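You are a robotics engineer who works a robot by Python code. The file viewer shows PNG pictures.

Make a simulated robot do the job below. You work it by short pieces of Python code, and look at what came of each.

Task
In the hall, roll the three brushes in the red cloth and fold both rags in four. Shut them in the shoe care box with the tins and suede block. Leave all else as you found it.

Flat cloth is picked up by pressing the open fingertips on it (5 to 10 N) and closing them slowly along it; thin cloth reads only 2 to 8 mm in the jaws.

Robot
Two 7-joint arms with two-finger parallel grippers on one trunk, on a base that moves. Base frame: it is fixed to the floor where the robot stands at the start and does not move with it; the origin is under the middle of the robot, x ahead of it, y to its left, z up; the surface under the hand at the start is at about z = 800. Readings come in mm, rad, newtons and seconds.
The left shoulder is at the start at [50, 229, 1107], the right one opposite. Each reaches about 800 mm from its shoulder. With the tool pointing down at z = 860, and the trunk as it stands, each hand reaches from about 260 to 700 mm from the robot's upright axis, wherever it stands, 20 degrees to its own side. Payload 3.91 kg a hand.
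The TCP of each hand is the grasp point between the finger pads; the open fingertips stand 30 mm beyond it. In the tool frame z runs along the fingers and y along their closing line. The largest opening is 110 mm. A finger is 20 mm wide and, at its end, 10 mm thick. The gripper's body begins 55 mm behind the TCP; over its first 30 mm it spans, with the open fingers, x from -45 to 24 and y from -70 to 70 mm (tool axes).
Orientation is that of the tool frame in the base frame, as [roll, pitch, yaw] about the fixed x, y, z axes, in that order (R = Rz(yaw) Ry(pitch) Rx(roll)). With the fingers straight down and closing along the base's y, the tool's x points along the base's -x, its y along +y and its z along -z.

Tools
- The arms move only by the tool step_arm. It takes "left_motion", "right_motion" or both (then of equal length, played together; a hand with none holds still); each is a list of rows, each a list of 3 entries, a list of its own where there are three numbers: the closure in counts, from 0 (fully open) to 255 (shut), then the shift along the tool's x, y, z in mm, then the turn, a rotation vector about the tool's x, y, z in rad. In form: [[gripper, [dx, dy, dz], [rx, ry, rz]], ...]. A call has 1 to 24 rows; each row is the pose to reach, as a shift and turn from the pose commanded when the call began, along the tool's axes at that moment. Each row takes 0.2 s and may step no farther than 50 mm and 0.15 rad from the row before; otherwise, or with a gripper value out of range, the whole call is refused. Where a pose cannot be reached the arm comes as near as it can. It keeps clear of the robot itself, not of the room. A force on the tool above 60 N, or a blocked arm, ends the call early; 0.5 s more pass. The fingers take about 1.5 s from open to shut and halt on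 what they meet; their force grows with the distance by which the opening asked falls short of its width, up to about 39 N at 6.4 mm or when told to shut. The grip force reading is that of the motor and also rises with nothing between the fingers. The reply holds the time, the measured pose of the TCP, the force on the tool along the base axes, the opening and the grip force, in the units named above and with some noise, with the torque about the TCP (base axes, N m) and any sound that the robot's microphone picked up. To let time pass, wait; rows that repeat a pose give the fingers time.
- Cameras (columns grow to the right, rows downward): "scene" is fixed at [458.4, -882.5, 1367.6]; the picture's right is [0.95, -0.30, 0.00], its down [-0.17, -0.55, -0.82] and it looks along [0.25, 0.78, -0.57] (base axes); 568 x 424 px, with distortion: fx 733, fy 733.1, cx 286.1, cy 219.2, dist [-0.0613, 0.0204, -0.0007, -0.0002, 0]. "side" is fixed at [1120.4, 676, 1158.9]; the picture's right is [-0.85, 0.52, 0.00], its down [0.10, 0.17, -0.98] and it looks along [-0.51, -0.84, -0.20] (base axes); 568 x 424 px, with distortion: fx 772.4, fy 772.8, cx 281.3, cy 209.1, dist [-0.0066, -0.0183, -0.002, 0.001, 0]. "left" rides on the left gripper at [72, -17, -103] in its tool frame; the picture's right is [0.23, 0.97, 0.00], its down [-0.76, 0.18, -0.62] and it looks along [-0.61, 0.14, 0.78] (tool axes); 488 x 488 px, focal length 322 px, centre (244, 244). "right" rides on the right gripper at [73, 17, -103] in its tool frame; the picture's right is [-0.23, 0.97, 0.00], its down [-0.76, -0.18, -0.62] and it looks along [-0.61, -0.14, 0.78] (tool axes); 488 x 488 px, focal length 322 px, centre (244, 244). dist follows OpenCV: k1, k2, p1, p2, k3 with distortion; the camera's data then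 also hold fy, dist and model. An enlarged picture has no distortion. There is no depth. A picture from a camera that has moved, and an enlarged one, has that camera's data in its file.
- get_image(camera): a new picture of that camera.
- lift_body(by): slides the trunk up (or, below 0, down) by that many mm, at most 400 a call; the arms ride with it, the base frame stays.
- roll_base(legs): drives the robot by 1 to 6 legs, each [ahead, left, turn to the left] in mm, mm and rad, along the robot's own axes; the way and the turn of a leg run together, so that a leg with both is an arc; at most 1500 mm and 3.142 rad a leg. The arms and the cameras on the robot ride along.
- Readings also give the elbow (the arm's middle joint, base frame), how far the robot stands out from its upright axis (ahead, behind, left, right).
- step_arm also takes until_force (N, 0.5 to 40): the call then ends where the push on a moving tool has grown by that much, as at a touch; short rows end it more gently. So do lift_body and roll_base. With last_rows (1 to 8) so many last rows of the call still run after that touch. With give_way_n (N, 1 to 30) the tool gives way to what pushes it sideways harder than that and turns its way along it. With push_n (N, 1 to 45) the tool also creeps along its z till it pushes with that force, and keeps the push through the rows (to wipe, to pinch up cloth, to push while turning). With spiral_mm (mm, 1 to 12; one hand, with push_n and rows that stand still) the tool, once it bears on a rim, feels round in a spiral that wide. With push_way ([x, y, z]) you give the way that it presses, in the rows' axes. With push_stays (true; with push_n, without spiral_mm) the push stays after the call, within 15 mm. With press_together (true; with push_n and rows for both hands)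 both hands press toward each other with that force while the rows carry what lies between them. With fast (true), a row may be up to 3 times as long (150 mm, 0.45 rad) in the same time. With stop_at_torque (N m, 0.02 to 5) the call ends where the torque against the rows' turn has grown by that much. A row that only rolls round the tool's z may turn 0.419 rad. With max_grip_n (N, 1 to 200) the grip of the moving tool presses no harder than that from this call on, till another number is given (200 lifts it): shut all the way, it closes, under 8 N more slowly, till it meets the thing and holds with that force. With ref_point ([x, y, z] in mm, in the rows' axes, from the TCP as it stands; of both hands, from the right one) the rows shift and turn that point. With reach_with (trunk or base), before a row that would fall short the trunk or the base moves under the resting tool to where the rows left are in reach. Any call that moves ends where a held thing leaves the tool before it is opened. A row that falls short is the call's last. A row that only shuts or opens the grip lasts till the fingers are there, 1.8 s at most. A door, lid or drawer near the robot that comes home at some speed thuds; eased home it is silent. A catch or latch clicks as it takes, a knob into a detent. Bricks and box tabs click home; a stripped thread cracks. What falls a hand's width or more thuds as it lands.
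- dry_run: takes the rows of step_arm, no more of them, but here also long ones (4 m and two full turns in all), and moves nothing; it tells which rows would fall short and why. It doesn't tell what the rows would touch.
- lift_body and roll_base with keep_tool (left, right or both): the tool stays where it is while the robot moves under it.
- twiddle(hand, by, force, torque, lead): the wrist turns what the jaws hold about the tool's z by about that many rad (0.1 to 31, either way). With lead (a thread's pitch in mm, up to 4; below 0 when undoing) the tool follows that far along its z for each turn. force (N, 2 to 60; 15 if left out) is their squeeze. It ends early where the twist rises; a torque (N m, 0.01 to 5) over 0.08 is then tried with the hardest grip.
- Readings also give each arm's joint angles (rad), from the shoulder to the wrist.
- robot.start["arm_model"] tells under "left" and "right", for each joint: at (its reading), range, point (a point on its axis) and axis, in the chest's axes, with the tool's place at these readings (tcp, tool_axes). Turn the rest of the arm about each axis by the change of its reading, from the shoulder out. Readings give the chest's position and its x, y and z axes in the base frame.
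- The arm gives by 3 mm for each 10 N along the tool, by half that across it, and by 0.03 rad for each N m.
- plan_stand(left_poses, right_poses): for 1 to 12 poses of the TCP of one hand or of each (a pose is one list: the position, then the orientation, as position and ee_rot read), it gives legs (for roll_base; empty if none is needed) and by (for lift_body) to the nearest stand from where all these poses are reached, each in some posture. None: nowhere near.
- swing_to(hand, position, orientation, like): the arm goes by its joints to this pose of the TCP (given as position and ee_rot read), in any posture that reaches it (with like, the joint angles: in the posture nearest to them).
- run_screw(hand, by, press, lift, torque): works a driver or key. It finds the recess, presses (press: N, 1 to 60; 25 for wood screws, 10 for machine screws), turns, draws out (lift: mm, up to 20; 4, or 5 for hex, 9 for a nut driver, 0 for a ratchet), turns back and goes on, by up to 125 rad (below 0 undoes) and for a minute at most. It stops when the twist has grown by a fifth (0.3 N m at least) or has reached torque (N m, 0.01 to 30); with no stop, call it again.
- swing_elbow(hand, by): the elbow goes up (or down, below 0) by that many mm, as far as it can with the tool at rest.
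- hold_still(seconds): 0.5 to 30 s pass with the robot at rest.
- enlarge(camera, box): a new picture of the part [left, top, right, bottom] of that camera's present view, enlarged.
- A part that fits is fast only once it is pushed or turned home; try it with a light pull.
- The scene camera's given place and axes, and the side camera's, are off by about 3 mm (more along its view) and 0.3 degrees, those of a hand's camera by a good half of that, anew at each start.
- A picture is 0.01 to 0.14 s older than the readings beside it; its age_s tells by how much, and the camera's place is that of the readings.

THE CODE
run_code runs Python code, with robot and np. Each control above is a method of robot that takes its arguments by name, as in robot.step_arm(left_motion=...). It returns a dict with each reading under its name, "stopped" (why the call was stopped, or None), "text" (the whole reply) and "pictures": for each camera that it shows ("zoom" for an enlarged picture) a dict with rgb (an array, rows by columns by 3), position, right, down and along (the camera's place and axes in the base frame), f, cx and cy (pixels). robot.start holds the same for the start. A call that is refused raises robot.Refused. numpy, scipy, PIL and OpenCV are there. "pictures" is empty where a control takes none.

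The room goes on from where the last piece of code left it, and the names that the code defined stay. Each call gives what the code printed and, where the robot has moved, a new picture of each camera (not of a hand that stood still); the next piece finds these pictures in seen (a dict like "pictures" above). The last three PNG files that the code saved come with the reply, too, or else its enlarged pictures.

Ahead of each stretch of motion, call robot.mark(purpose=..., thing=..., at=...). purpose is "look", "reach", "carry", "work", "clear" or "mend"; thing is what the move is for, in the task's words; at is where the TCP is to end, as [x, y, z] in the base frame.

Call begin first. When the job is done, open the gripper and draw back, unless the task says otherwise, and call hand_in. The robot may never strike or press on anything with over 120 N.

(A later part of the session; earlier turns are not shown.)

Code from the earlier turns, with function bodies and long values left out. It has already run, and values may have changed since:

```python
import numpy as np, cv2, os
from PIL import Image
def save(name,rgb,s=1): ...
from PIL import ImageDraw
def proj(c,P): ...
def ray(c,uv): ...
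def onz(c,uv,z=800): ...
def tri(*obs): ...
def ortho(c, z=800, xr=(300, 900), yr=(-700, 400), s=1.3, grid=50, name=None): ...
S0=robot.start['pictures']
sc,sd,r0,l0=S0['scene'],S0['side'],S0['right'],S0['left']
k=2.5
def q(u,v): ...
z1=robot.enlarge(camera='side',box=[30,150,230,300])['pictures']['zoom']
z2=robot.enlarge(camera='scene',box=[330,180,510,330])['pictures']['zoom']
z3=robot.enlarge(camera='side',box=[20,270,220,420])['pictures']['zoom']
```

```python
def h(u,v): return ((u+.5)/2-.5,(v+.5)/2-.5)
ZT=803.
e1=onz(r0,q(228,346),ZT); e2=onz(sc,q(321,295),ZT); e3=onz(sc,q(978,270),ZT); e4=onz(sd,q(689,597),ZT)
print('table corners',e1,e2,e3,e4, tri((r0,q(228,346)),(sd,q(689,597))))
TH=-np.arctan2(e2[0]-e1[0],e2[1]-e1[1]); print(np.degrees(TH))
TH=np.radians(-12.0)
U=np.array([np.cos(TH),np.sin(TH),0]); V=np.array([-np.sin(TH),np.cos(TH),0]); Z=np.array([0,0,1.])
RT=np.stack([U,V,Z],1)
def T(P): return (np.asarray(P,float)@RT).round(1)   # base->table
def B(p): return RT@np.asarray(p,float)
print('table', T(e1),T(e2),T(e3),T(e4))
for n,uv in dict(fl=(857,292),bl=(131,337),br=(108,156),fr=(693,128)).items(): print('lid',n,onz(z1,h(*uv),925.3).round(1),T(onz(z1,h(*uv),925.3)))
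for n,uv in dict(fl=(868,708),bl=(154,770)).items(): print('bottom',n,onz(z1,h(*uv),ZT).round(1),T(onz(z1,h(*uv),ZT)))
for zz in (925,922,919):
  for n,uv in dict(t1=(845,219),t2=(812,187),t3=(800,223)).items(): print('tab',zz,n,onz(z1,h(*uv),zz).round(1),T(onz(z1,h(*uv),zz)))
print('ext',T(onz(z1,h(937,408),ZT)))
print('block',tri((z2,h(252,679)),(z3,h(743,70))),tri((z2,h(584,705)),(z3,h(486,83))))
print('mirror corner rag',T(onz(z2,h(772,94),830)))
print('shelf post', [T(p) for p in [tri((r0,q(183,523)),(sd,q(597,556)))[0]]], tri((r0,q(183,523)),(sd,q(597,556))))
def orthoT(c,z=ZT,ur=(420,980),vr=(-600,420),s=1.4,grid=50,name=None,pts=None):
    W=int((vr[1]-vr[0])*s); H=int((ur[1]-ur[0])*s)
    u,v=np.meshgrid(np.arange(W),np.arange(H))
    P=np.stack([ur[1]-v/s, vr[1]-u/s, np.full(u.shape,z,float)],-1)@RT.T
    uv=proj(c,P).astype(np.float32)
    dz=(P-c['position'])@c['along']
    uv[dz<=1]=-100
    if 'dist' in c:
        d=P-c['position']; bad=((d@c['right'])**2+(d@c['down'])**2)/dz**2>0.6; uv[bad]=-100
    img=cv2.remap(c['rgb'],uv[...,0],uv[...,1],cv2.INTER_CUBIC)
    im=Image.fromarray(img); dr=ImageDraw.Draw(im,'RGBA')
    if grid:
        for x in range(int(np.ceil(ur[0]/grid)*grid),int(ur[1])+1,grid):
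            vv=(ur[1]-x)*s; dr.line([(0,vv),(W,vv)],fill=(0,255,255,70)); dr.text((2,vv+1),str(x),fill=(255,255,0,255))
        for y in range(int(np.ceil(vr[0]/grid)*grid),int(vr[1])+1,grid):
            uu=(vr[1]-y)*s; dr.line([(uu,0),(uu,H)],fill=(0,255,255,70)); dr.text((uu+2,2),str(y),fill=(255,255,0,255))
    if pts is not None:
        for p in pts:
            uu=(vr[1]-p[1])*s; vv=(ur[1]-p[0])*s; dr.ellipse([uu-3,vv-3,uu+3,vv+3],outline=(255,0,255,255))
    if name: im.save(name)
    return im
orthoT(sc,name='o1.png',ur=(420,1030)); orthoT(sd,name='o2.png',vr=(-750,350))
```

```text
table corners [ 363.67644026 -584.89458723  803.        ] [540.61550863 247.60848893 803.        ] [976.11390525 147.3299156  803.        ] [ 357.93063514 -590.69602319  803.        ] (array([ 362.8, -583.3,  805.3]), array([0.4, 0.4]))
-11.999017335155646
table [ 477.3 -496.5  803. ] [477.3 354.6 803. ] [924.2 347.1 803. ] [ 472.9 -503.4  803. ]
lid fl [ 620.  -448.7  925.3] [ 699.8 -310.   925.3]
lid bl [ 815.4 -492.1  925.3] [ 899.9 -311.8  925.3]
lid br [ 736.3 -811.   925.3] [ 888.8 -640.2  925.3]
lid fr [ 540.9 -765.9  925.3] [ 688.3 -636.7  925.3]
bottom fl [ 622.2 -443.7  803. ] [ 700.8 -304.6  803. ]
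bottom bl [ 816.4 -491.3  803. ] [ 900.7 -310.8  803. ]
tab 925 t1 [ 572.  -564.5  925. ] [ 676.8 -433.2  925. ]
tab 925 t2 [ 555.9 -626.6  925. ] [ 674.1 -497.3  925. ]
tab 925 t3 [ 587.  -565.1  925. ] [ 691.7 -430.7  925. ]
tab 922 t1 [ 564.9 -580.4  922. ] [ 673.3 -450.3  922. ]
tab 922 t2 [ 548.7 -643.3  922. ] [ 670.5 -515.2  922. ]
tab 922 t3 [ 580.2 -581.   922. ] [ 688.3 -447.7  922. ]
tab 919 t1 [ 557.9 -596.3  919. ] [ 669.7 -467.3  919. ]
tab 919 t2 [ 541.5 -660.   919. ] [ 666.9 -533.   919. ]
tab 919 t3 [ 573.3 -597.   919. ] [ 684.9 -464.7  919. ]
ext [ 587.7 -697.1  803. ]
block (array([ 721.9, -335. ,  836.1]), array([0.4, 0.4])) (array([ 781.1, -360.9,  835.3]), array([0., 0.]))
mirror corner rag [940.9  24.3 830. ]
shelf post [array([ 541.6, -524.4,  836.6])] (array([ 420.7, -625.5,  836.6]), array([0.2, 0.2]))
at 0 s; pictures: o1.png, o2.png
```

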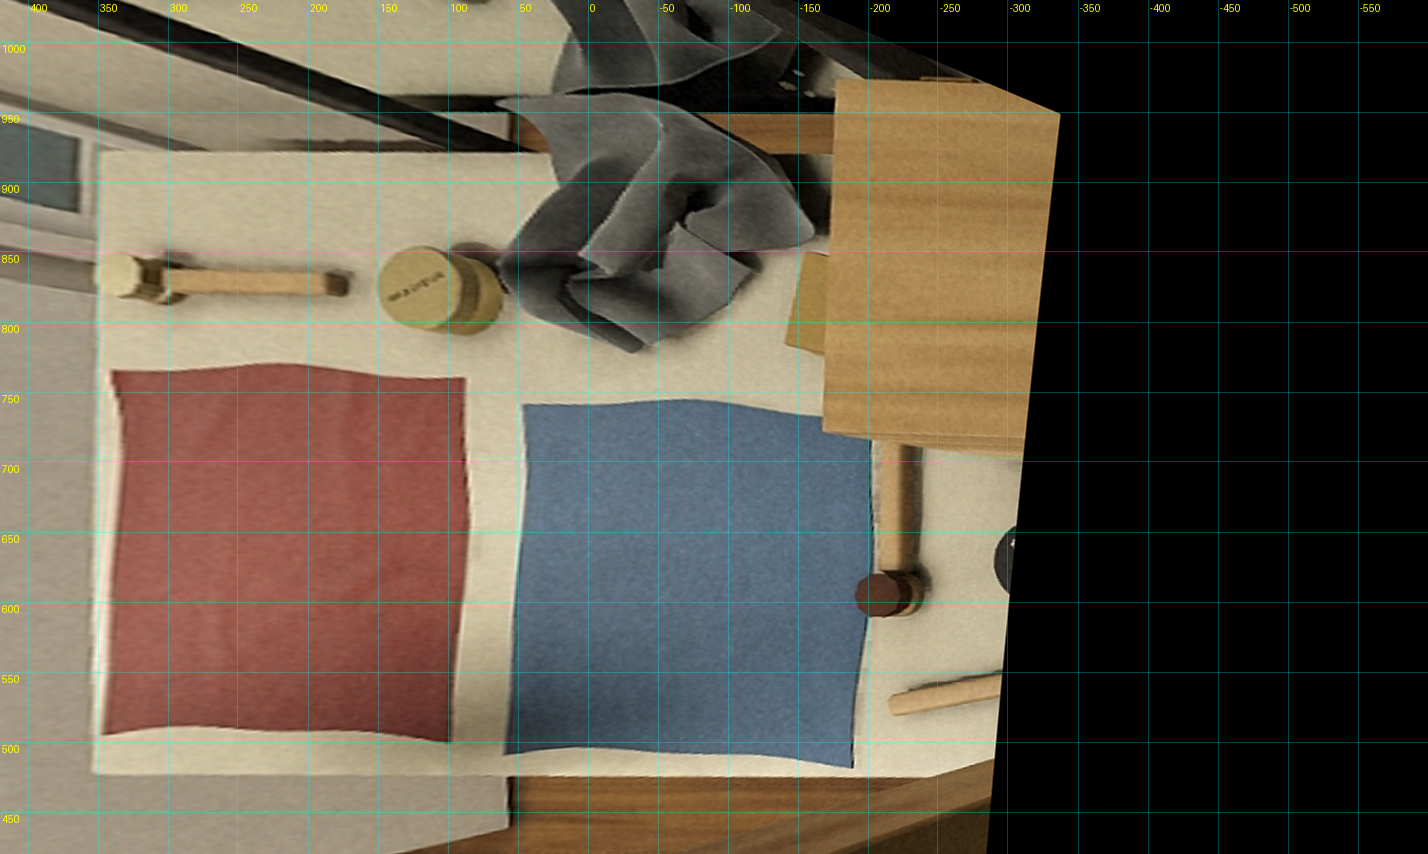

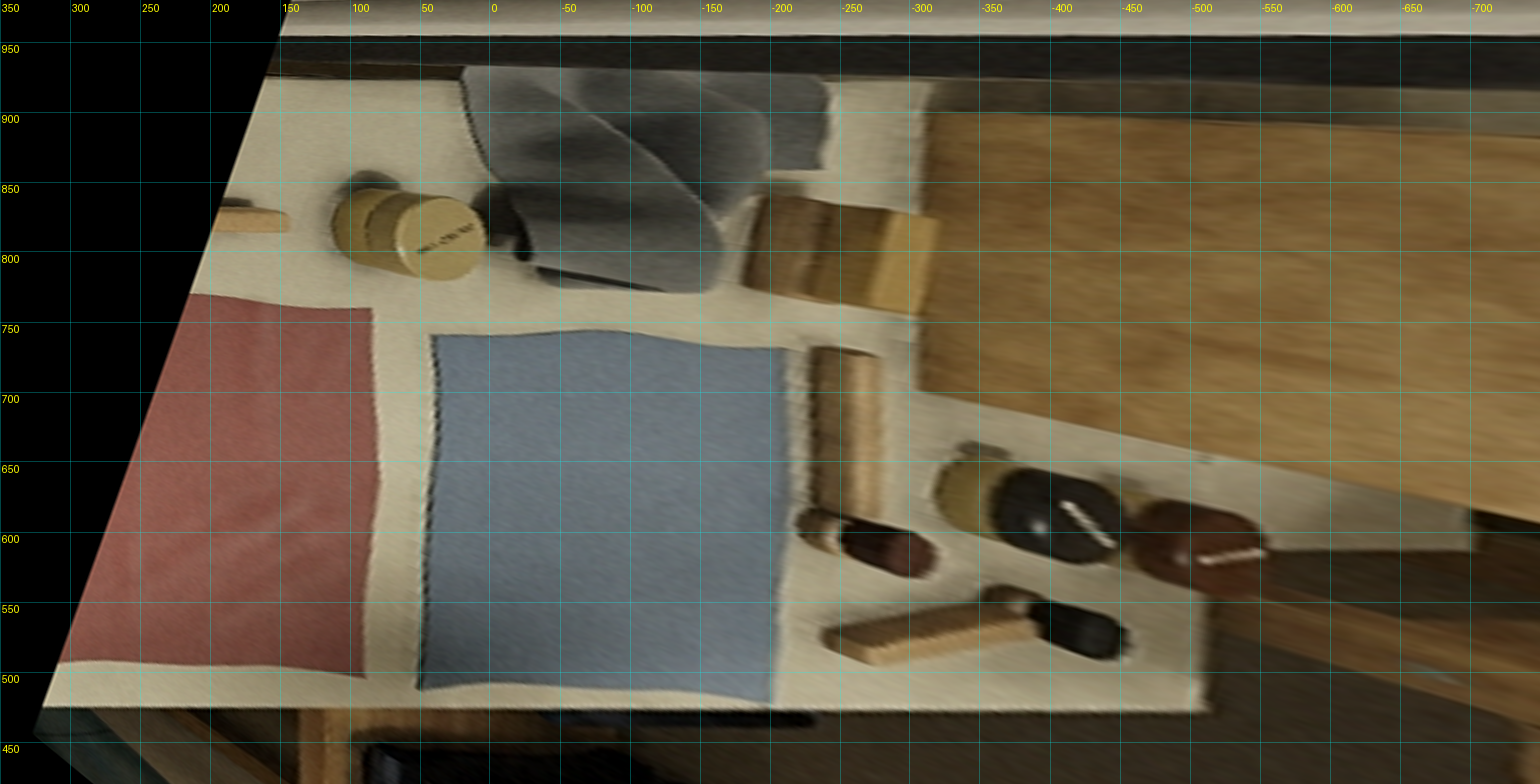

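```python
print('leg (left cam)',T(onz(l0,(303,92),0)),'leg (right cam)',T(onz(r0,q(1143,125),0)),T(onz(r0,q(503,126),0)))
print('panel bottom',T(onz(sc,q(207,553),0)),T(onz(sc,q(275,549),0)),T(onz(sc,q(1105,503),0)), 'left cam panel',T(onz(l0,(488,207),0)),T(onz(l0,(430,255),0)))
# shelf: front plane v=-524
def onv(c,uv,v):
    d=ray(c,uv); t=(v-c['position']@V)/(d@V); return T(c['position']+t*d)
for n,uv in dict(post_l=(556,200),post_r=(610,200),sh1a=(613,520),sh1b=(1420,472),sh2a=(612,68),sh2b=(1100,70),low=(1400,830),green=(985,290),blue=(1295,370)).items(): print(n,onv(sd,q(*uv),-522))
print('r0 shelf corner',tri((r0,q(148,524)),(sd,q(613,520))),T(tri((r0,q(148,524)),(sd,q(613,520)))[0]))
for zz in (860,): print(T(onz(r0,q(148,524),zz)),T(onz(r0,q(3,152),zz)))
print('rag tip',tri((z2,h(650,722)),(z3,h(398,160))),T(tri((z2,h(650,722)),(z3,h(398,160)))[0]))
print('rag ridge',tri((z2,h(320,120)),(z3,h(770,216))),T(tri((z2,h(320,120)),(z3,h(770,216)))[0]))
print('rag fold',tri((z2,h(135,365)),(z3,h(850,362))),T(tri((z2,h(135,365)),(z3,h(850,362)))[0]))
from scipy.spatial.transform import Rotation as Rot, Slerp
AM=robot.start['arm_model']
def fk(hand,qj):
    m=AM[hand]; R=np.eye(3); t=np.zeros(3); pts=[]
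    for i in range(7):
        p=np.array(m['point'][i]); a=np.array(m['axis'][i]); a=a/np.linalg.norm(a)
        pts.append(R@p+t)
        Ri=Rot.from_rotvec(a*(qj[i]-m['at'][i])).as_matrix()
        t=R@(p-Ri@p)+t; R=R@Ri
    return R@np.array(m['tcp'])+t, R@np.array(m['tool_axes']).T, np.array(pts)
for hd in('left','right'):
    p,R,pts=fk(hd,robot.start[hd+'_joint angles']); print(p.round(1),R.round(3),np.linalg.norm(pts[3]-pts[1]),np.linalg.norm(pts[5]-pts[3]),np.linalg.norm(p-pts[5]))
    print(fk(hd,np.zeros(7))[2].round(0), fk(hd,np.zeros(7))[0].round(0), fk(hd,np.zeros(7))[1].round(2))
save('l0.png',l0['rgb'],2)
za=robot.enlarge(camera='side',box=[368,200,568,424])['pictures']['zoom']; save('za.png',za['rgb'],2)
zb=robot.enlarge(camera='side',box=[270,0,568,200])['pictures']['zoom']; save('zb.png',np.clip(zb['rgb']*1.8,0,255).astype(np.uint8),2.4)
```

```text
leg (left cam) [512.7 323.7   0. ] leg (right cam) [526.9 308.6   0. ] [ 511.1 -468.8    0. ]
panel bottom [ 165.5 1228.3    0. ] [ 253.3 1228.7    0. ] [1359.4 1227.     0. ] left cam panel [ 569.8 1255.8    0. ] [ 870.2 1235.4    0. ]
post_l [ 571.2 -522.  1111.5]
post_r [ 529.1 -522.  1111. ]
sh1a [ 529.1 -522.   865. ]
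sh1b [-238.1 -522.   858.1]
sh2a [ 526.6 -522.  1207.9]
sh2b [ 111.5 -522.  1210.7]
low [-246.4 -522.   513.2]
green [ 210.5 -522.  1035. ]
blue [ -95.6 -522.   957.1]
r0 shelf corner (array([ 407. , -621. ,  863.2]), array([2.2, 2.2])) [ 527.2 -522.8  863.2]
[ 526.8 -523.3  860. ] [ 397.1 -516.3  860. ]
rag tip (array([ 803.8, -354.6,  819.8]), array([3., 3.])) [ 860.  -179.7  819.8]
rag ridge (array([ 790.4, -178.8,  854.1]), array([11.6, 11.6])) [810.3 -10.6 854.1]
rag fold (array([ 752.7, -197.4,  806.8]), array([0.4, 0.4])) [777.3 -36.6 806.8]
[417.5 -27.2 -76.4] [[-1.     0.002  0.008]
 [ 0.002  1.     0.004]
 [-0.008  0.004 -1.   ]] 310.66998477446464 300.5920980855055 190.00507887948808
[[  50.  165.    0.]
 [  50.  229.    0.]
 [  50.  229.  -93.]
 [  70.  229. -310.]
 [  50.  229. -406.]
 [  50.  229. -610.]
 [  50.  229. -665.]] [  50.  229. -800.] [[-1. -0. -0.]
 [-0.  1.  0.]
 [ 0.  0. -1.]]
[ 352.7 -421.4  -79. ] [[-1.     0.002  0.007]
 [ 0.002  1.    -0.001]
 [-0.007 -0.001 -1.   ]] 310.64238464010543 300.69587539221044 190.00518414108024
[[  50. -165.    0.]
 [  50. -229.    0.]
 [  50. -229.  -93.]
 [  70. -229. -310.]
 [  50. -229. -406.]
 [  50. -229. -610.]
 [  50. -229. -665.]] [  50. -229. -800.] [[-1.  0.  0.]
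 [ 0.  1. -0.]
 [-0. -0. -1.]]
at 0 s; pictures: l0.png, za.png, zb.png
```

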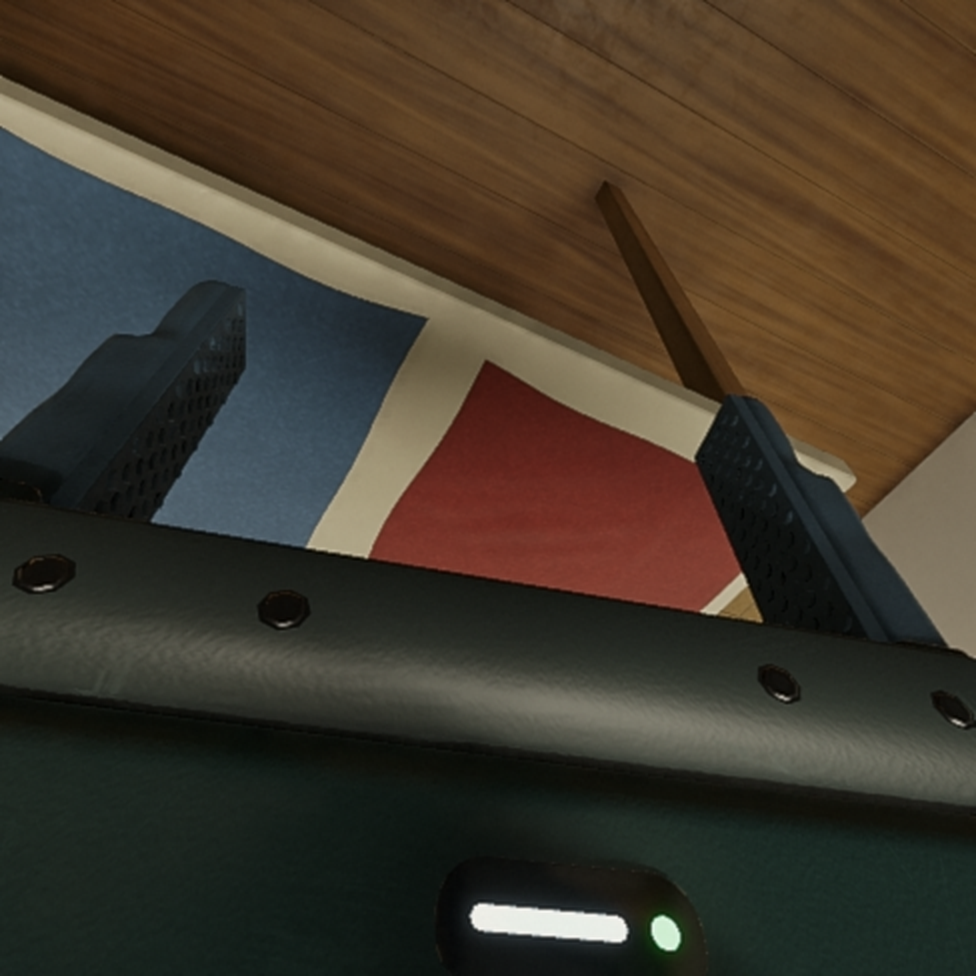

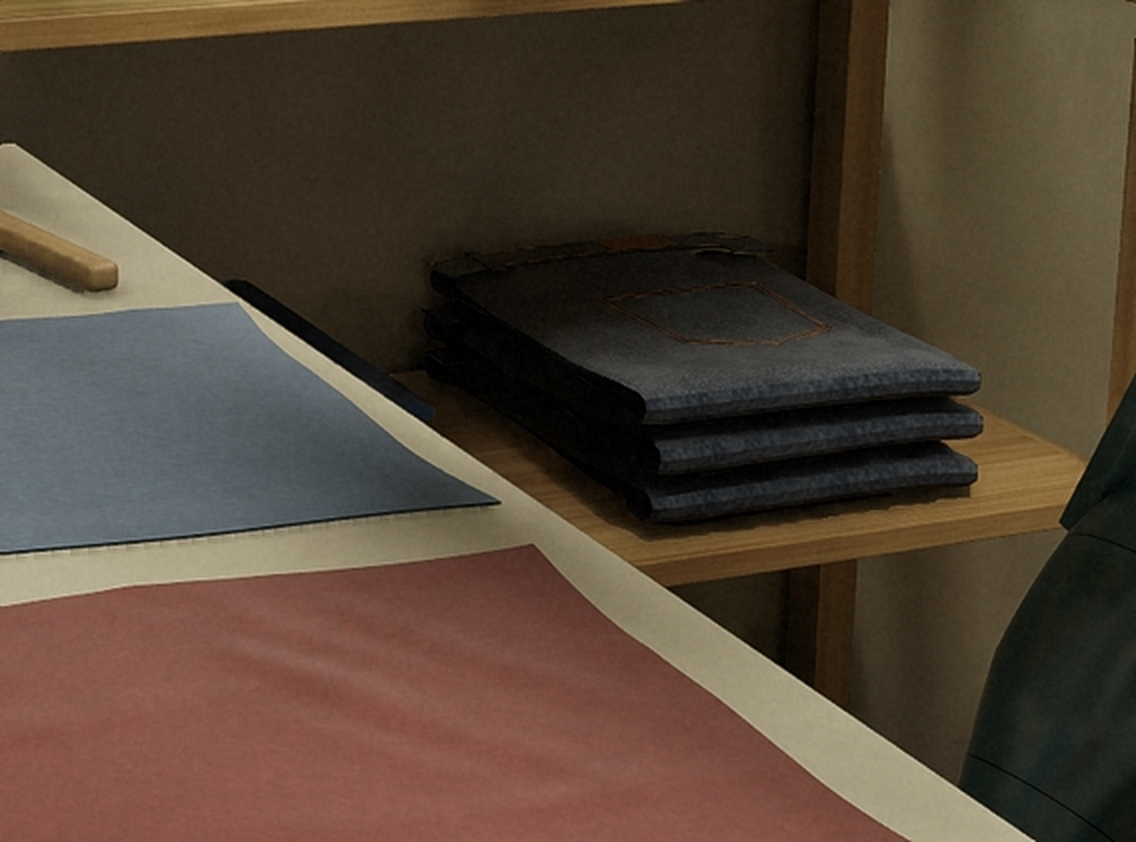

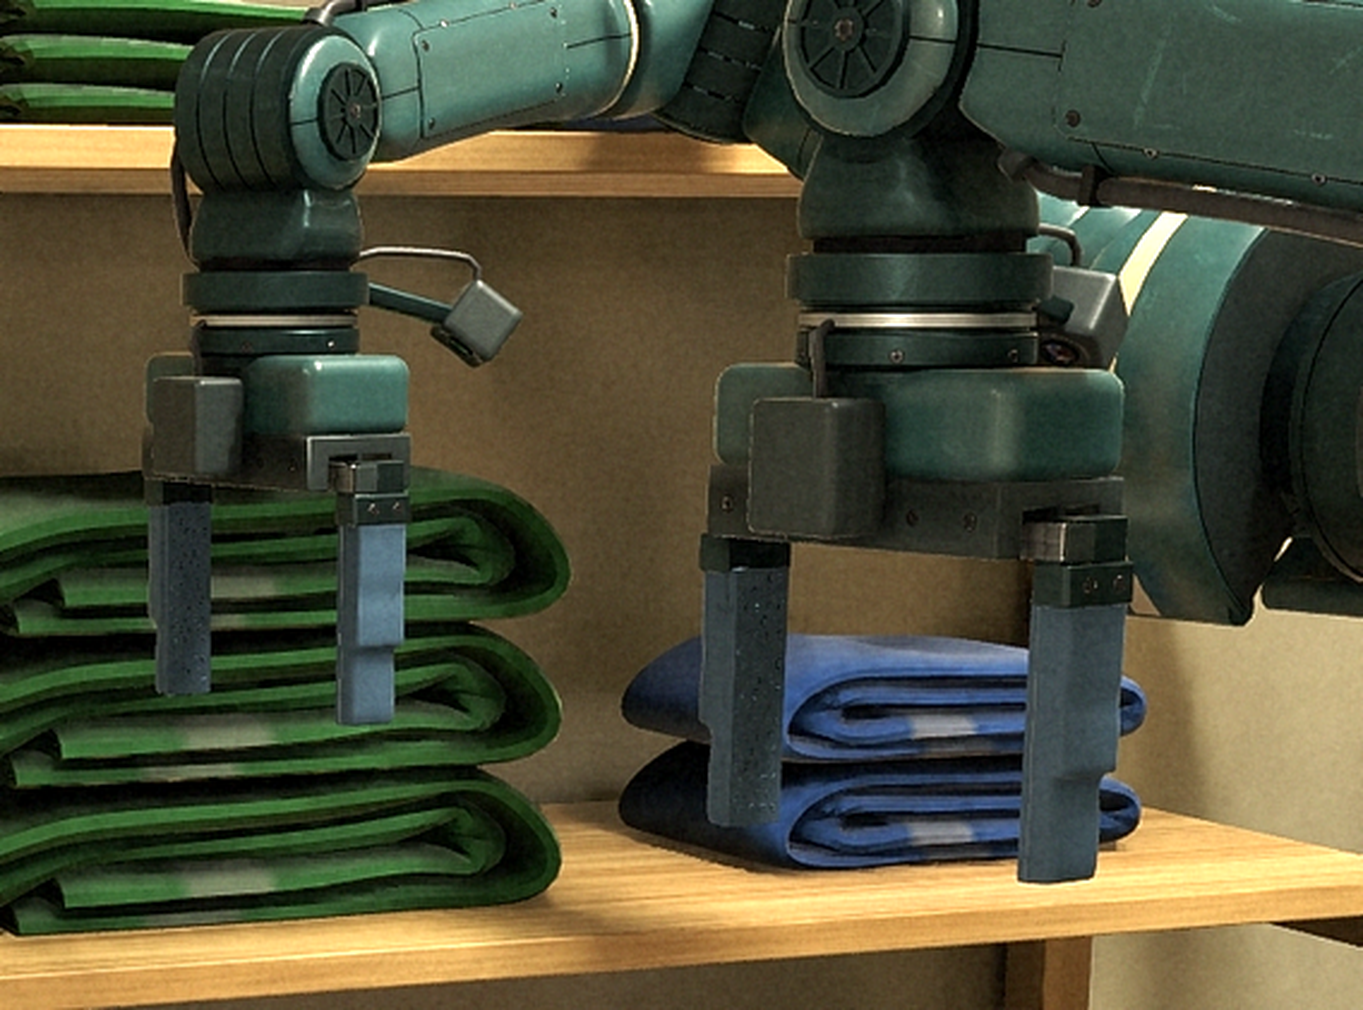

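```python
LAST=dict(robot.start)
def upd(r):
    global LAST
    for k_,v_ in r.items():
        if k_ not in('pictures',): LAST[k_]=v_
    return r
def Rof(hand): return Rot.from_euler('xyz',LAST[hand+'_ee_rot']).as_matrix()
def Pof(hand): return np.array(LAST[hand+'_position'],float)
def st(r=None,hands=('left','right')):
    if r is not None and r.get('stopped'): print('STOPPED:',r['stopped'])
    for hd in hands:
        R=RT.T@Rof(hd)
        print(hd,'tcp',T(Pof(hd)),'tip',T(Pof(hd)+30*Rof(hd)[:,2]),'z',R[:,2].round(2),'x',R[:,0].round(2),'F',T(LAST[hd+'_force']),'w',LAST[hd+'_grip_width'],'ff',LAST[hd+'_finger_force'],'elb',T(LAST[hd+'_elbow']),'q',np.round(LAST[hd+'_joint angles'],2))
    if r is not None:
        for line in r['text'].split('\n'):
            if not any(line.startswith(p) for p in('left_','right_','time_s','trunk travel','robot x','stands out','chest')): print('  >',line)
def base():
    x,y,hh=LAST['robot x, y, heading']; print('base',T([x,y,0]),'head',round(np.degrees(hh-TH),1),'chest',T(LAST['chest position']),LAST['trunk travel left (down, up)'],LAST['stands out'])
def legto(u,v,deg=0):
    x,y,hh=LAST['robot x, y, heading']; d=B([u,v,0])[:2]-[x,y]; dth=TH+np.radians(deg)-hh
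    a=-(hh+dth/2); c_,s_=np.cos(a),np.sin(a)
    kk=1 if abs(dth)<1e-4 else (dth/2)/np.sin(dth/2)
    return [float(kk*(c_*d[0]-s_*d[1])),float(kk*(s_*d[0]+c_*d[1])),float(dth)]
leg=legto(180,110); print(leg)
robot.mark(purpose='reach',thing='brushes',at=B([533,-311,1028]).round().tolist())
r=upd(robot.roll_base(legs=[leg])); st(r); base()
```

```text
[191.89010549768224, 88.74490646776366, -0.21243951023931956]
left tcp [ 596.7   80.  1030.1] tip [ 596.9   80.1 1000.1] z [ 0.01  0.   -1.  ] x [-1.    0.   -0.01] F [ 0.1 -0.1 -0.2] w 109.9 ff 0.0 elb [ 532.1  368.8 1170. ] q [ 1.77  0.17 -1.45  1.56 -1.38  1.73 -1.72]
right tcp [ 531.6 -313.9 1028.4] tip [ 531.8 -314.   998.4] z [ 0.01 -0.   -1.  ] x [-1.    0.   -0.01] F [ 0.1 -0.1  0. ] w 109.9 ff 0.1 elb [ 243.  -387.9 1266.9] q [ 0.04  2.11 -0.04  1.96  2.08 -1.37  0.31]
base [183.2 110.4   0. ] head -0.1 chest [ 179.2  107.6 1106.9] [-327.0, 176.0] [460.0, 300.0, 320.0, 570.0]
at 2 s; pictures: scene, right, left, side
```

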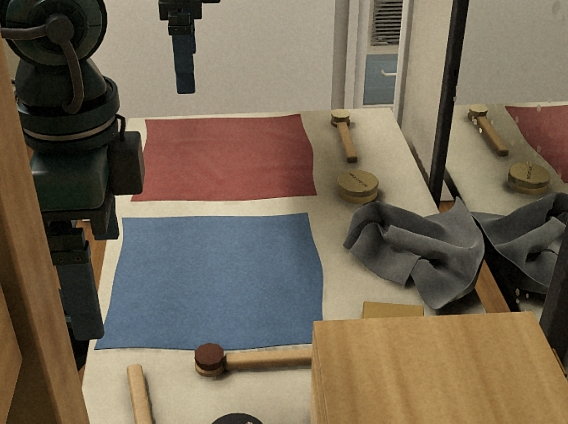

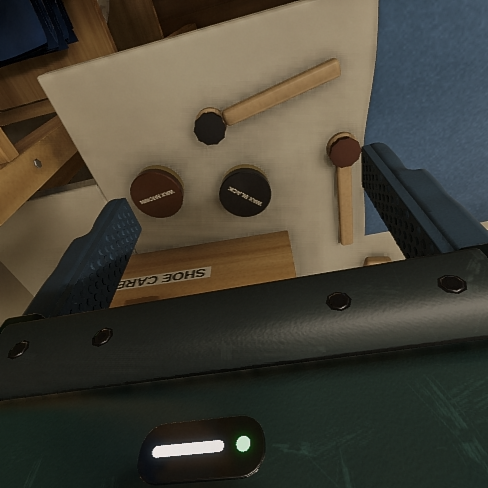

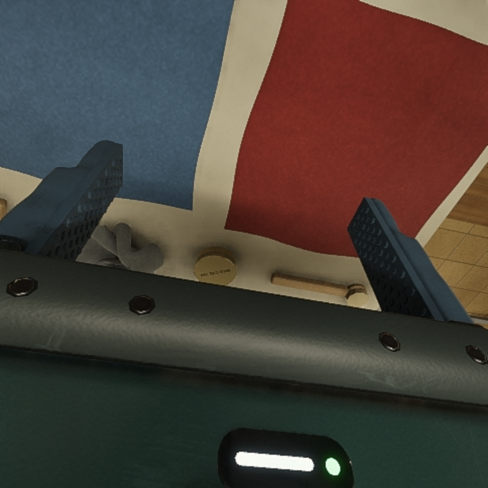

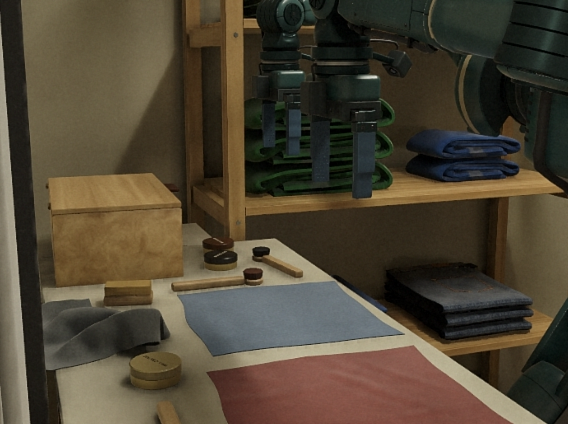

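```python
r1,l1=seen['right'],seen['left']
orthoT(r1,z=815,ur=(470,800),vr=(-520,-150),s=3.2,grid=25,name='o1.png')
orthoT(l1,z=815,ur=(470,950),vr=(-200,400),s=2.2,grid=25,name='o2.png')
zz=robot.enlarge(camera='left',box=[60,190,180,290])['pictures']['zoom']; save('za.png',np.clip(zz['rgb']*1.6,0,255).astype(np.uint8),2)
```

```text
at 2 s; pictures: o1.png, o2.png, za.png
```

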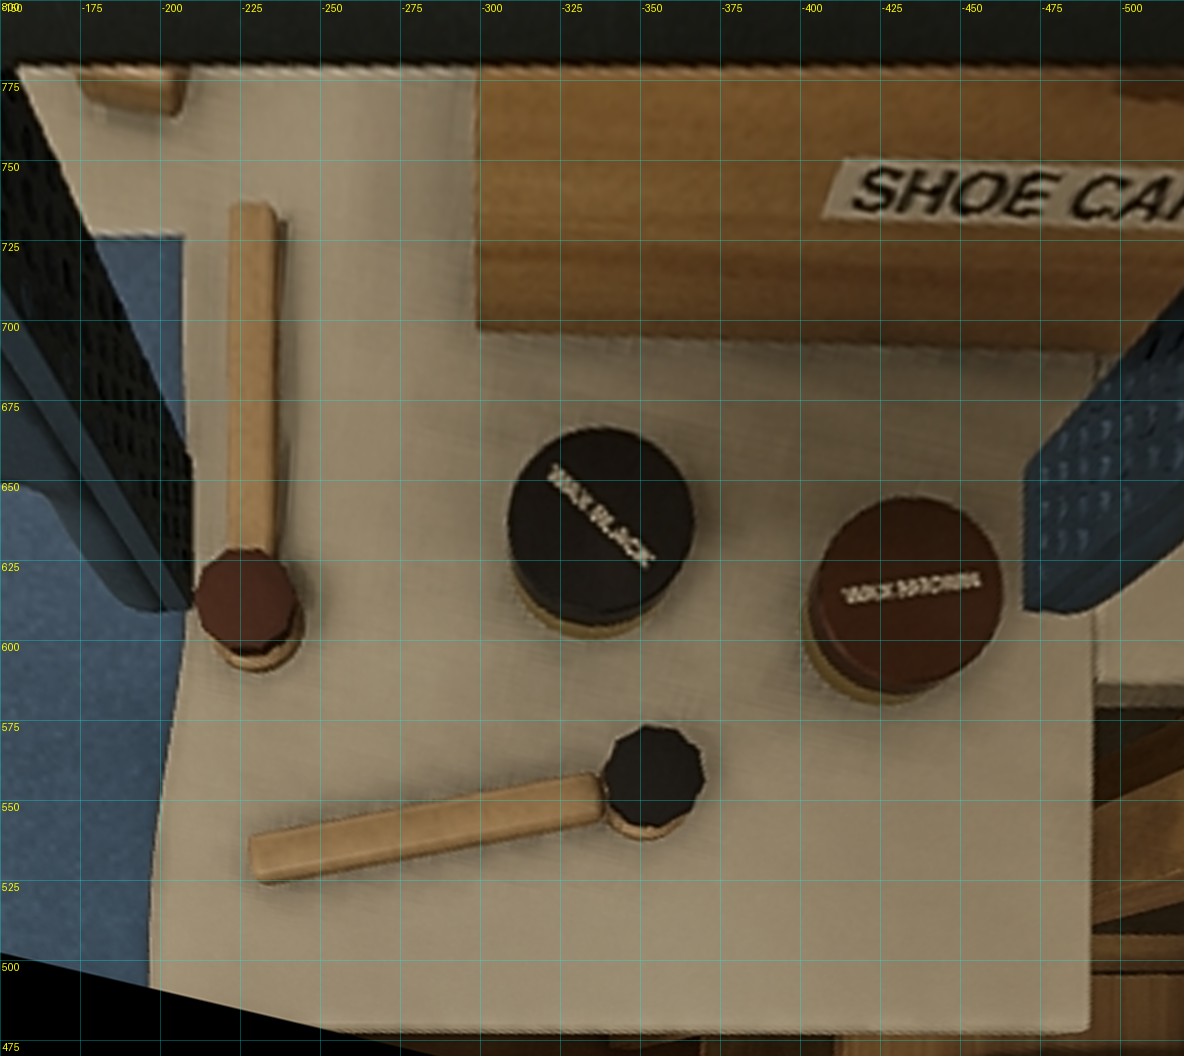

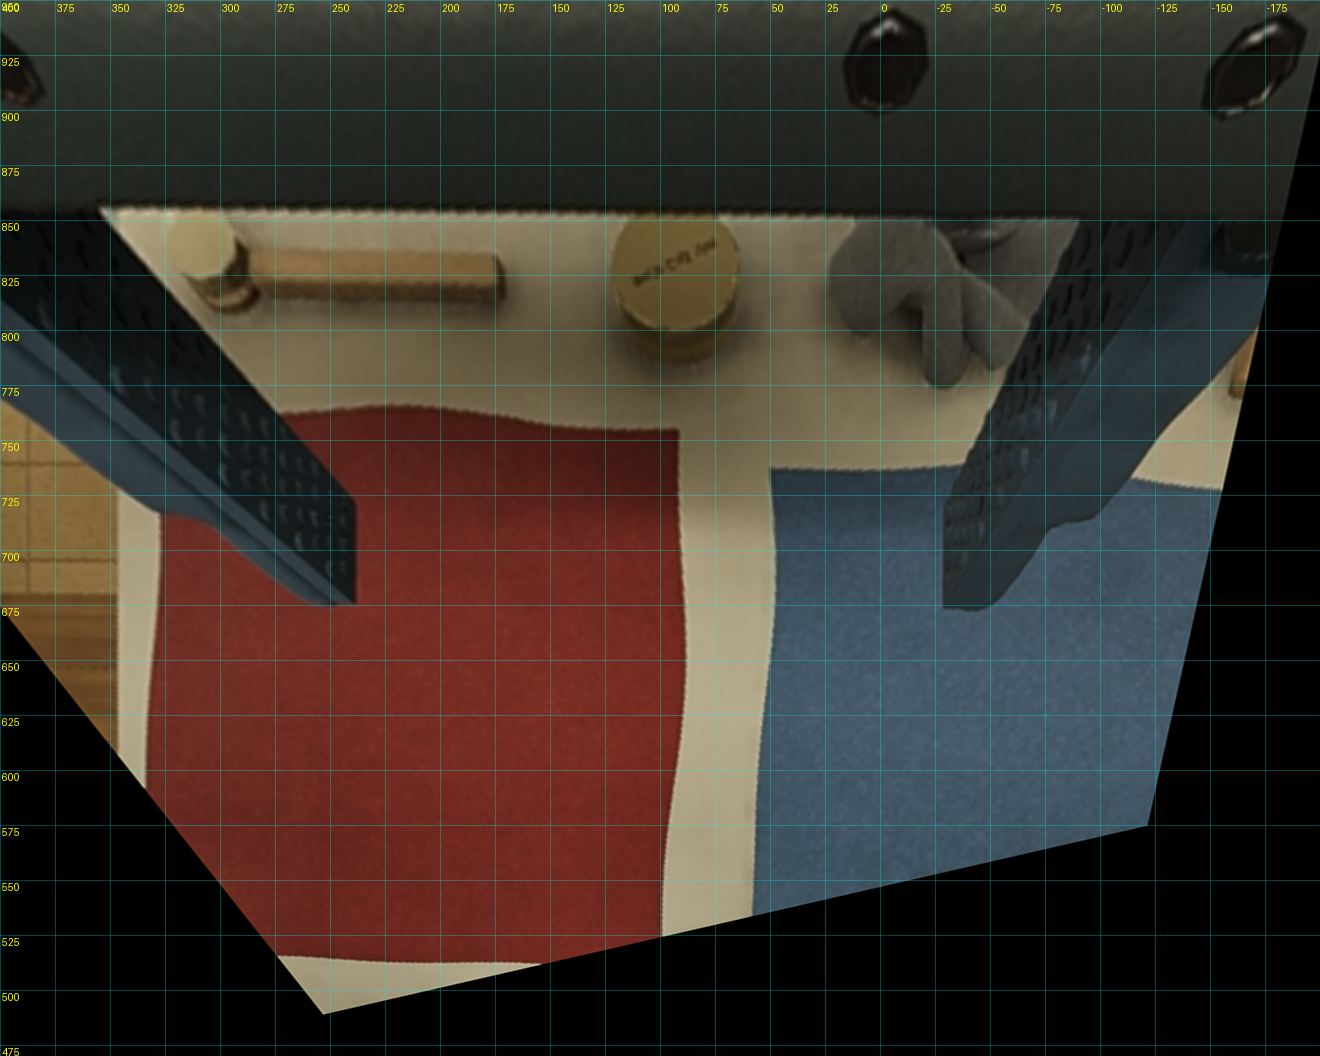

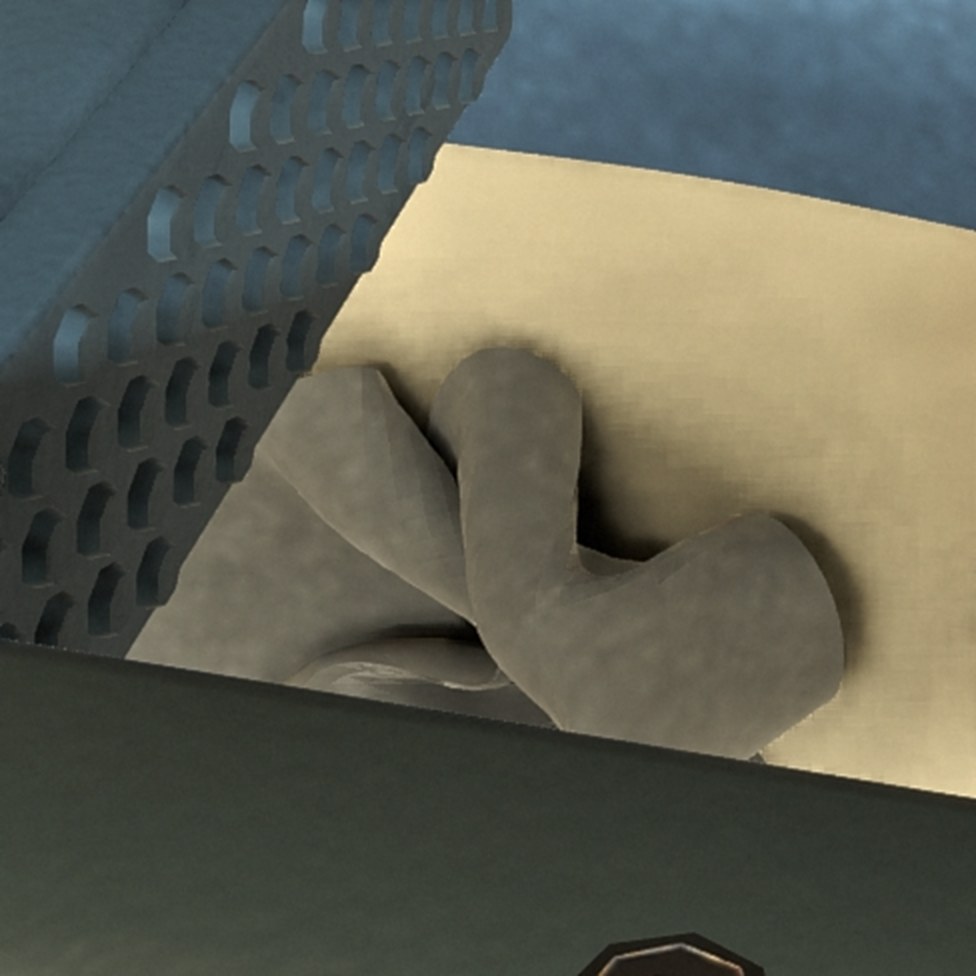

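```python
from scipy.ndimage import uniform_filter1d
def RO(psi,lu=0,lv=0):
    # tool rotation in table frame: x towards psi (deg), z leaning towards +u by lu and +v by lv
    a=np.radians(psi); x=np.array([np.cos(a),np.sin(a),0]); z=np.array([0,0,-1.]); y=np.cross(z,x)
    R=np.stack([x,y,z],1)
    return Rot.from_rotvec([np.radians(lv),0,0]).as_matrix()@Rot.from_rotvec([0,-np.radians(lu),0]).as_matrix()@R
GR={'left':110.,'right':110.}
def cnt(w): return float(np.clip(255*(1-w/110.),0,255))
def cur(hand):
    R=RT.T@Rof(hand); return RT.T@Pof(hand)+30*R[:,2], R   # fingertip centre, rotation (table frame)
def W(p=None,R=None,g=None,n=None): return dict(p=None if p is None else np.array(p,float),R=R,g=g,n=n)
def plan(wps,v=40,w=0.125,smooth=1.6):
    # wps: {hand:[W,...]} equally long; p is the fingertip centre. returns per-hand rows (tip,R,g)
    hands=list(wps); N=len(wps[hands[0]]); full={}
    for hd in hands:
        p,R=cur(hd); g=GR[hd]; L=[(p,R,g)]
        for x in wps[hd]:
            p=p if x['p'] is None else x['p']; R=R if x['R'] is None else x['R']; g=g if x['g'] is None else x['g']; L.append((p,R,g))
        full[hd]=L
    durs=[]
    for i in range(N):
        d=0.3
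        for hd in hands:
            (p0,R0,g0),(p1,R1,g1)=full[hd][i],full[hd][i+1]
            d=max(d,np.linalg.norm((p1-30*R1[:,2])-(p0-30*R0[:,2]))/v,np.linalg.norm(p1-p0)/v,Rot.from_matrix(R0.T@R1).magnitude()/w,wps[hd][i]['n'] or 0)
        durs.append(d)
    tt=np.r_[0,np.cumsum(durs)]; tot=tt[-1]+smooth; n=int(np.ceil(tot-1e-6)); out={}
    for hd in hands:
        L=full[hd]; sl=Slerp(tt,Rot.from_matrix([x[1] for x in L])); P=np.array([x[0] for x in L]); G=np.array([x[2] for x in L]); rows=[]
        for j in range(1,n+1):
            ts=np.clip(j*tot/n-np.linspace(0,smooth,9),0,tt[-1])
            p=np.array([np.interp(ts,tt,P[:,a]).mean() for a in range(3)])
            rows.append((p,sl(ts).mean().as_matrix(),float(np.interp(ts[4],tt,G)) if j<n else G[-1]))
        out[hd]=rows
    return out
def rel(hand,rows,ref=None):
    p0,R0=ref or cur(hand); c0=p0-30*R0[:,2]
    return [[round(cnt(g),1),(R0.T@(p-30*R[:,2]-c0)).round(2).tolist(),Rot.from_matrix(R0.T@R).as_rotvec().round(4).tolist()] for p,R,g in rows]
def dry(pl):
    n=len(next(iter(pl.values()))); idx=np.unique(np.linspace(0,n-1,min(n,24)).round().astype(int))
    r=robot.dry_run(**{hd+'_motion':rel(hd,[rows[i] for i in idx]) for hd,rows in pl.items()})
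    print(n,'rows; dry:',r['text']); return r
def play(pl,quiet=False,**kw):
    n=len(next(iter(pl.values()))); k_=int(np.ceil(n/24)); per=int(np.ceil(n/k_)); ref={hd:cur(hd) for hd in pl}
    for a in range(0,n,per):
        ch={hd:rows[a:a+per] for hd,rows in pl.items()}
        r=upd(robot.step_arm(**{hd+'_motion':rel(hd,rows,ref[hd]) for hd,rows in ch.items()},**kw))
        for hd in ch: GR[hd]=ch[hd][-1][2]; ref[hd]=ch[hd][-1][:2]
        if r['stopped']: break
    if not quiet: st(r,list(pl))
    return r
def mv(left=None,right=None,v=40,w=0.125,smooth=1.6,test=False,**kw):
    wps={k_:x for k_,x in(('left',left),('right',right)) if x}
    pl=plan(wps,v,w,smooth)
    if test: return dry(pl)
    return play(pl,**kw)
def mark(purpose,thing,p,R=None):
    zz=np.array([0,0,-1.]) if R is None else R[:,2]
    robot.mark(purpose=purpose,thing=thing,at=B(np.array(p,float)-30*zz).round(1).tolist())
RL=RO(90); RR=RO(-90)
pre_l=[W((828,245,850),RO(88,10),32)]; pre_r=[W((545,-300,850),RO(-80),34)]
mv(pre_l,pre_r,test=True)
mv(None,pre_r+[W((545,-300,808)),W((545,-300,880)),W((629,190,880),RR),W((629,190,820))],test=True)
print(RO(90,10).round(2),RO(90,0,10).round(2))
```

```text
16 rows; dry: left hand would fall short: row 9, 10, 11, 12, 13, 14, 15, 16 (row 9: joint 7 at its end (1 is at the shoulder); short by 4.0 mm and 0.017 rad; another posture of the arm reaches the last pose; with reach_with the robot looks for a place from which the rows are in reach)
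33 rows; dry: right hand would fall short: row 19, 20, 21, 22, 23, 24 (row 19: the arm would meet the other arm; short by 37.0 mm and 0.017 rad; the last pose is in reach with the trunk moved by 100.0 mm; with reach_with the robot looks for a place from which the rows are in reach)
[[ 0.    0.98  0.17]
 [ 1.   -0.    0.  ]
 [ 0.    0.17 -0.98]] [[ 0.    1.    0.  ]
 [ 0.98 -0.    0.17]
 [ 0.17 -0.   -0.98]]
at 2 s; pictures: scene, side
```

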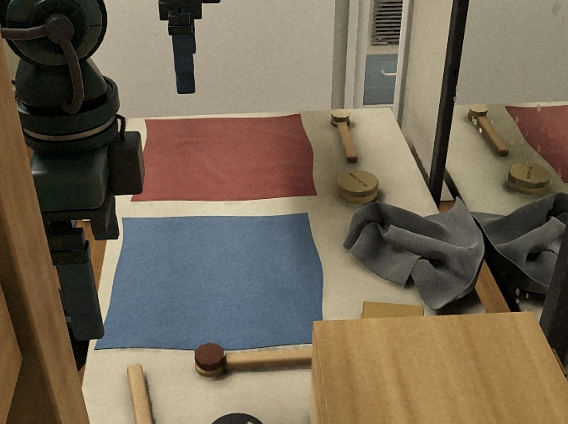

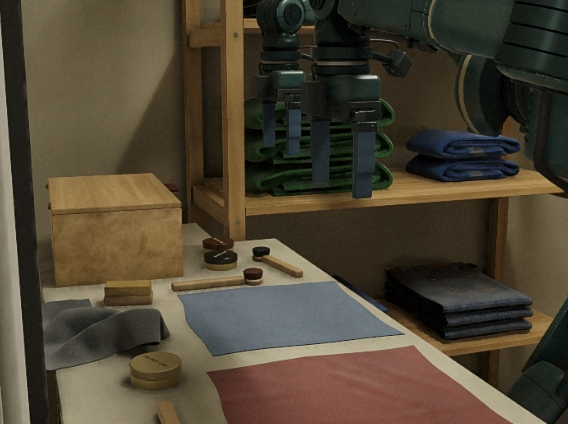

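```python
from scipy.optimize import least_squares
def chest():
    return RT.T@np.array(LAST['chest position']), RT.T@np.array(LAST['chest axes']).T
def chest_at(u,v,z=1107,deg=0): return np.array([u,v,z],float), Rot.from_euler('z',deg,degrees=True).as_matrix()
def fkT(hand,qj,ch=None):
    c,Rc=ch or chest(); p,R,pts=fk(hand,qj); R=Rc@R
    return c+Rc@p+30*R[:,2],R,c+pts@Rc.T
def ik(hand,tip,R,q0=None,ch=None,wq=1.0):
    q0=np.array(LAST[hand+'_joint angles'] if q0 is None else q0,float); rg=np.array(AM[hand]['range'])
    def f(qj):
        p,Rr,_=fkT(hand,qj,ch); return np.r_[p-tip,300*Rot.from_matrix(R.T@Rr).as_rotvec(),wq*(qj-q0)]
    s=least_squares(f,np.clip(q0,rg[:,0]+.021,rg[:,1]-.021),bounds=(rg[:,0]+.02,rg[:,1]-.02))
    return s.x,np.linalg.norm(s.fun[:6]),fkT(hand,s.x,ch)[2][3]
print(np.array(LAST['chest axes']))
for hd,pts in(('left',[(830,245,810),(615,230,810),(530,290,805),(745,290,805)]),('right',[(545,-300,810),(660,-229,810),(629,190,815),(530,140,805),(745,140,805)])):
    for p in pts:
        for psi in (180,):
            qj,e,el=ik(hd,np.array(p,float),RO(psi,10 if p[0]>700 else 0)); print(hd,p,psi,qj.round(2),round(e,1),el.round())
qj,e,el=ik('left',np.array((615,230,810.)),RO(-135)); print(qj.round(2))
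qj,e,el=ik('right',np.array((629,190,810.)),RO(-135)); print(qj.round(2))
```

```text
[[ 9.779e-01 -2.091e-01 -2.000e-04]
 [ 2.091e-01  9.779e-01 -2.000e-04]
 [ 2.000e-04  1.000e-04  1.000e+00]]
left (830, 245, 810) 180 [ 1.47  0.24 -1.67  0.82 -1.66  1.27 -2.54] 0.0 [ 533.  391. 1073.]
left (615, 230, 810) 180 [ 1.47  0.62 -1.69  1.81 -1.7   1.42 -1.93] 0.0 [ 492.  500. 1078.]
left (530, 290, 805) 180 [ 1.45  0.91 -1.73  2.19 -1.78  1.4  -1.84] 0.0 [ 433.  569. 1079.]
left (745, 290, 805) 180 [ 1.48  0.6  -1.7   1.43 -1.76  1.27 -2.27] 0.0 [ 495.  495. 1079.]
right (545, -300, 810) 180 [-0.61  2.07  0.06  1.97  1.78 -0.88  0.49] 0.0 [ 330. -393. 1218.]
right (660, -229, 810) 180 [-0.99  2.49  0.34  1.61  2.18 -0.81  0.41] 0.0 [ 448. -304. 1230.]
right (629, 190, 815) 180 [-1.13  2.55  1.01  2.07  1.74 -0.84  1.34] 191.3 [ 474. -282. 1210.]
right (530, 140, 805) 180 [-1.13  2.55  0.98  2.24  1.64 -0.87  1.53] 138.8 [ 474. -282. 1210.]
right (745, 140, 805) 180 [-1.13  2.55  0.93  1.9   1.61 -0.76  1.23] 186.8 [ 474. -282. 1209.]
[ 1.44  0.62 -1.65  1.81 -1.71  1.44 -1.15]
[-1.13  2.55  1.    2.07  1.73 -0.83  0.56]
at 2 s; pictures: none, as the robot has not moved
```

```python
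def postures(hand,tip,R,ch=None,n=60,seed=0):
    rg=np.array(AM[hand]['range']); rs=np.random.RandomState(seed); out=[]
    for i in range(n):
        qj,e,el=ik(hand,np.array(tip,float),R,rs.uniform(rg[:,0],rg[:,1]),ch,wq=0.05)
        if e<1: out.append((qj,el))
    out.sort(key=lambda x:(np.sign(x[0][5]),x[1][2]))
    return out
for qj,el in postures('right',(545,-300,870),RO(-80),n=40): print(qj.round(2),el.round())
print()
for qj,el in postures('right',(629,190,815),RO(-90),n=30): print(qj.round(2),el.round())
```

```text
[ 0.26  1.12 -0.03  2.    1.25 -1.97 -1.31] [ 283. -400.  980.]
[ 0.3   1.26 -0.17  2.    1.36 -1.82 -1.27] [ 276. -416. 1020.]
[ 0.48  1.4  -0.44  2.    1.45 -1.68 -1.25] [ 273. -425. 1061.]
[ 0.93  1.47 -0.95  2.    1.51 -1.58 -1.24] [ 273. -428. 1088.]
[ 1.29  1.49 -1.34  2.    1.53 -1.54 -1.24] [ 273. -429. 1099.]
[-1.    1.67  0.9   2.    1.58 -1.46 -1.23] [ 275. -428. 1122.]
[-0.4   2.33 -0.15  2.    2.13 -0.79 -1.45] [ 329. -348. 1294.]
[ 2.34 -0.07  2.45  2.   -2.26 -0.7  -2.98] [ 463. -112. 1310.]
[ 1.11 -0.38  1.14  2.    1.88  1.96 -0.07] [496. -23. 983.]
[ 0.52  1.41 -0.49  2.   -1.68  1.66  1.9 ] [ 273. -426. 1065.]
[ 1.19  1.48 -1.23  2.   -1.61  1.55  1.91] [ 273. -429. 1096.]
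[ 1.6   1.49 -1.66  2.   -1.59  1.52  1.91] [ 274. -429. 1107.]
[ 1.93 -0.38  2.    2.    1.38  1.18 -0.11] [ 508.  -23. 1201.]
[ 1.93 -0.38  2.    2.    1.38  1.18 -0.11] [ 508.  -23. 1201.]
[ 1.93 -0.38  2.    2.    1.38  1.18 -0.11] [ 508.  -23. 1201.]
[ 2.35 -0.05  2.46  2.    0.85  0.68  0.19] [ 460. -119. 1314.]
[-0.46  2.55 -0.26  2.   -0.7   0.62  1.46] [ 358. -300. 1326.]
[-0.46  2.55 -0.26  2.   -0.7   0.62  1.46] [ 358. -300. 1326.]
[-0.46  2.55 -0.26  2.   -0.7   0.62  1.46] [ 358. -300. 1326.]
[-0.46  2.55 -0.26  2.   -0.7   0.62  1.46] [ 358. -300. 1326.]
[-0.46  2.55 -0.26  2.   -0.7   0.62  1.46] [ 358. -300. 1326.]
[2.42 0.05 2.55 2.   0.65 0.6  0.34] [ 445. -147. 1329.]
[2.42 0.05 2.55 2.   0.65 0.6  0.34] [ 445. -147. 1329.]

[ 0.89 -0.21 -0.87  1.29  0.6  -1.99 -0.56] [471. -43. 929.]
[ 0.89 -0.21 -0.87  1.29  0.6  -1.99 -0.56] [471. -43. 929.]
[ 0.89 -0.21 -0.87  1.29  0.6  -1.99 -0.56] [471. -43. 929.]
[ 0.93 -0.18 -0.93  1.29  0.67 -1.96 -0.51] [478. -51. 936.]
[ 0.96 -0.16 -0.97  1.29  0.73 -1.94 -0.49] [484. -56. 942.]
[ 1.06 -0.1  -1.12  1.29  0.92 -1.84 -0.4 ] [501. -73. 966.]
[ 1.79 -0.14 -2.12  1.29  1.99 -1.1  -0.31] [ 529.  -63. 1164.]
[ 1.83 -0.16 -2.18  1.29 -1.08  1.06  2.81] [ 525.  -55. 1174.]
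[ 1.96 -0.27 -2.38  1.29 -0.79  0.92  2.69] [ 507.  -26. 1206.]
at 2 s; pictures: none, as the robot has not moved
```

```python
def swing(hand,tip,R,like,test=False):
    tip=np.array(tip,float); qj,e,el=ik(hand,tip,R,like,wq=0.3); q0=np.array(LAST[hand+'_joint angles'])
    print('goal',qj.round(2),round(e,1))
    if test:
        for s in np.linspace(0,1,7):
            p,Rr,pts=fkT(hand,q0+s*(qj-q0)); print(p.round(),Rr[:,2].round(2),'elb',pts[3].round(),'wr',pts[5].round())
        return
    Rb=RT@R
    r=upd(robot.swing_to(hand=hand,position=B(tip-30*R[:,2]).tolist(),orientation=Rot.from_matrix(Rb).as_euler('xyz').tolist(),like=qj.tolist())); st(r,[hand]); return r
swing('right',(545,-300,900),RO(-80),[1.2,1.47,-1.25,2.0,1.52,-1.55,-1.24],test=True)
```

```text
goal [ 1.26  1.48 -1.2   2.    1.57 -1.64 -1.24] 0.0
[ 532. -314.  998.] [ 0.01 -0.   -1.  ] elb [ 243. -388. 1267.] wr [ 530. -314. 1218.]
[ 514. -341.  983.] [ 0.02  0.02 -1.  ] elb [ 217. -404. 1235.] wr [ 510. -346. 1203.]
[ 504. -352.  961.] [ 0.02  0.05 -1.  ] elb [ 205. -417. 1199.] wr [ 500. -363. 1180.]
[ 503. -349.  937.] [ 0.01  0.08 -1.  ] elb [ 206. -426. 1163.] wr [ 501. -366. 1156.]
[ 511. -336.  917.] [ 0.    0.08 -1.  ] elb [ 220. -431. 1133.] wr [ 511. -355. 1136.]
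[ 526. -319.  904.] [-0.01  0.06 -1.  ] elb [ 244. -432. 1111.] wr [ 527. -332. 1124.]
[ 545. -300.  900.] [ 0.  0. -1.] elb [ 274. -429. 1100.] wr [ 545. -300. 1120.]
at 2 s; pictures: none, as the robot has not moved
```

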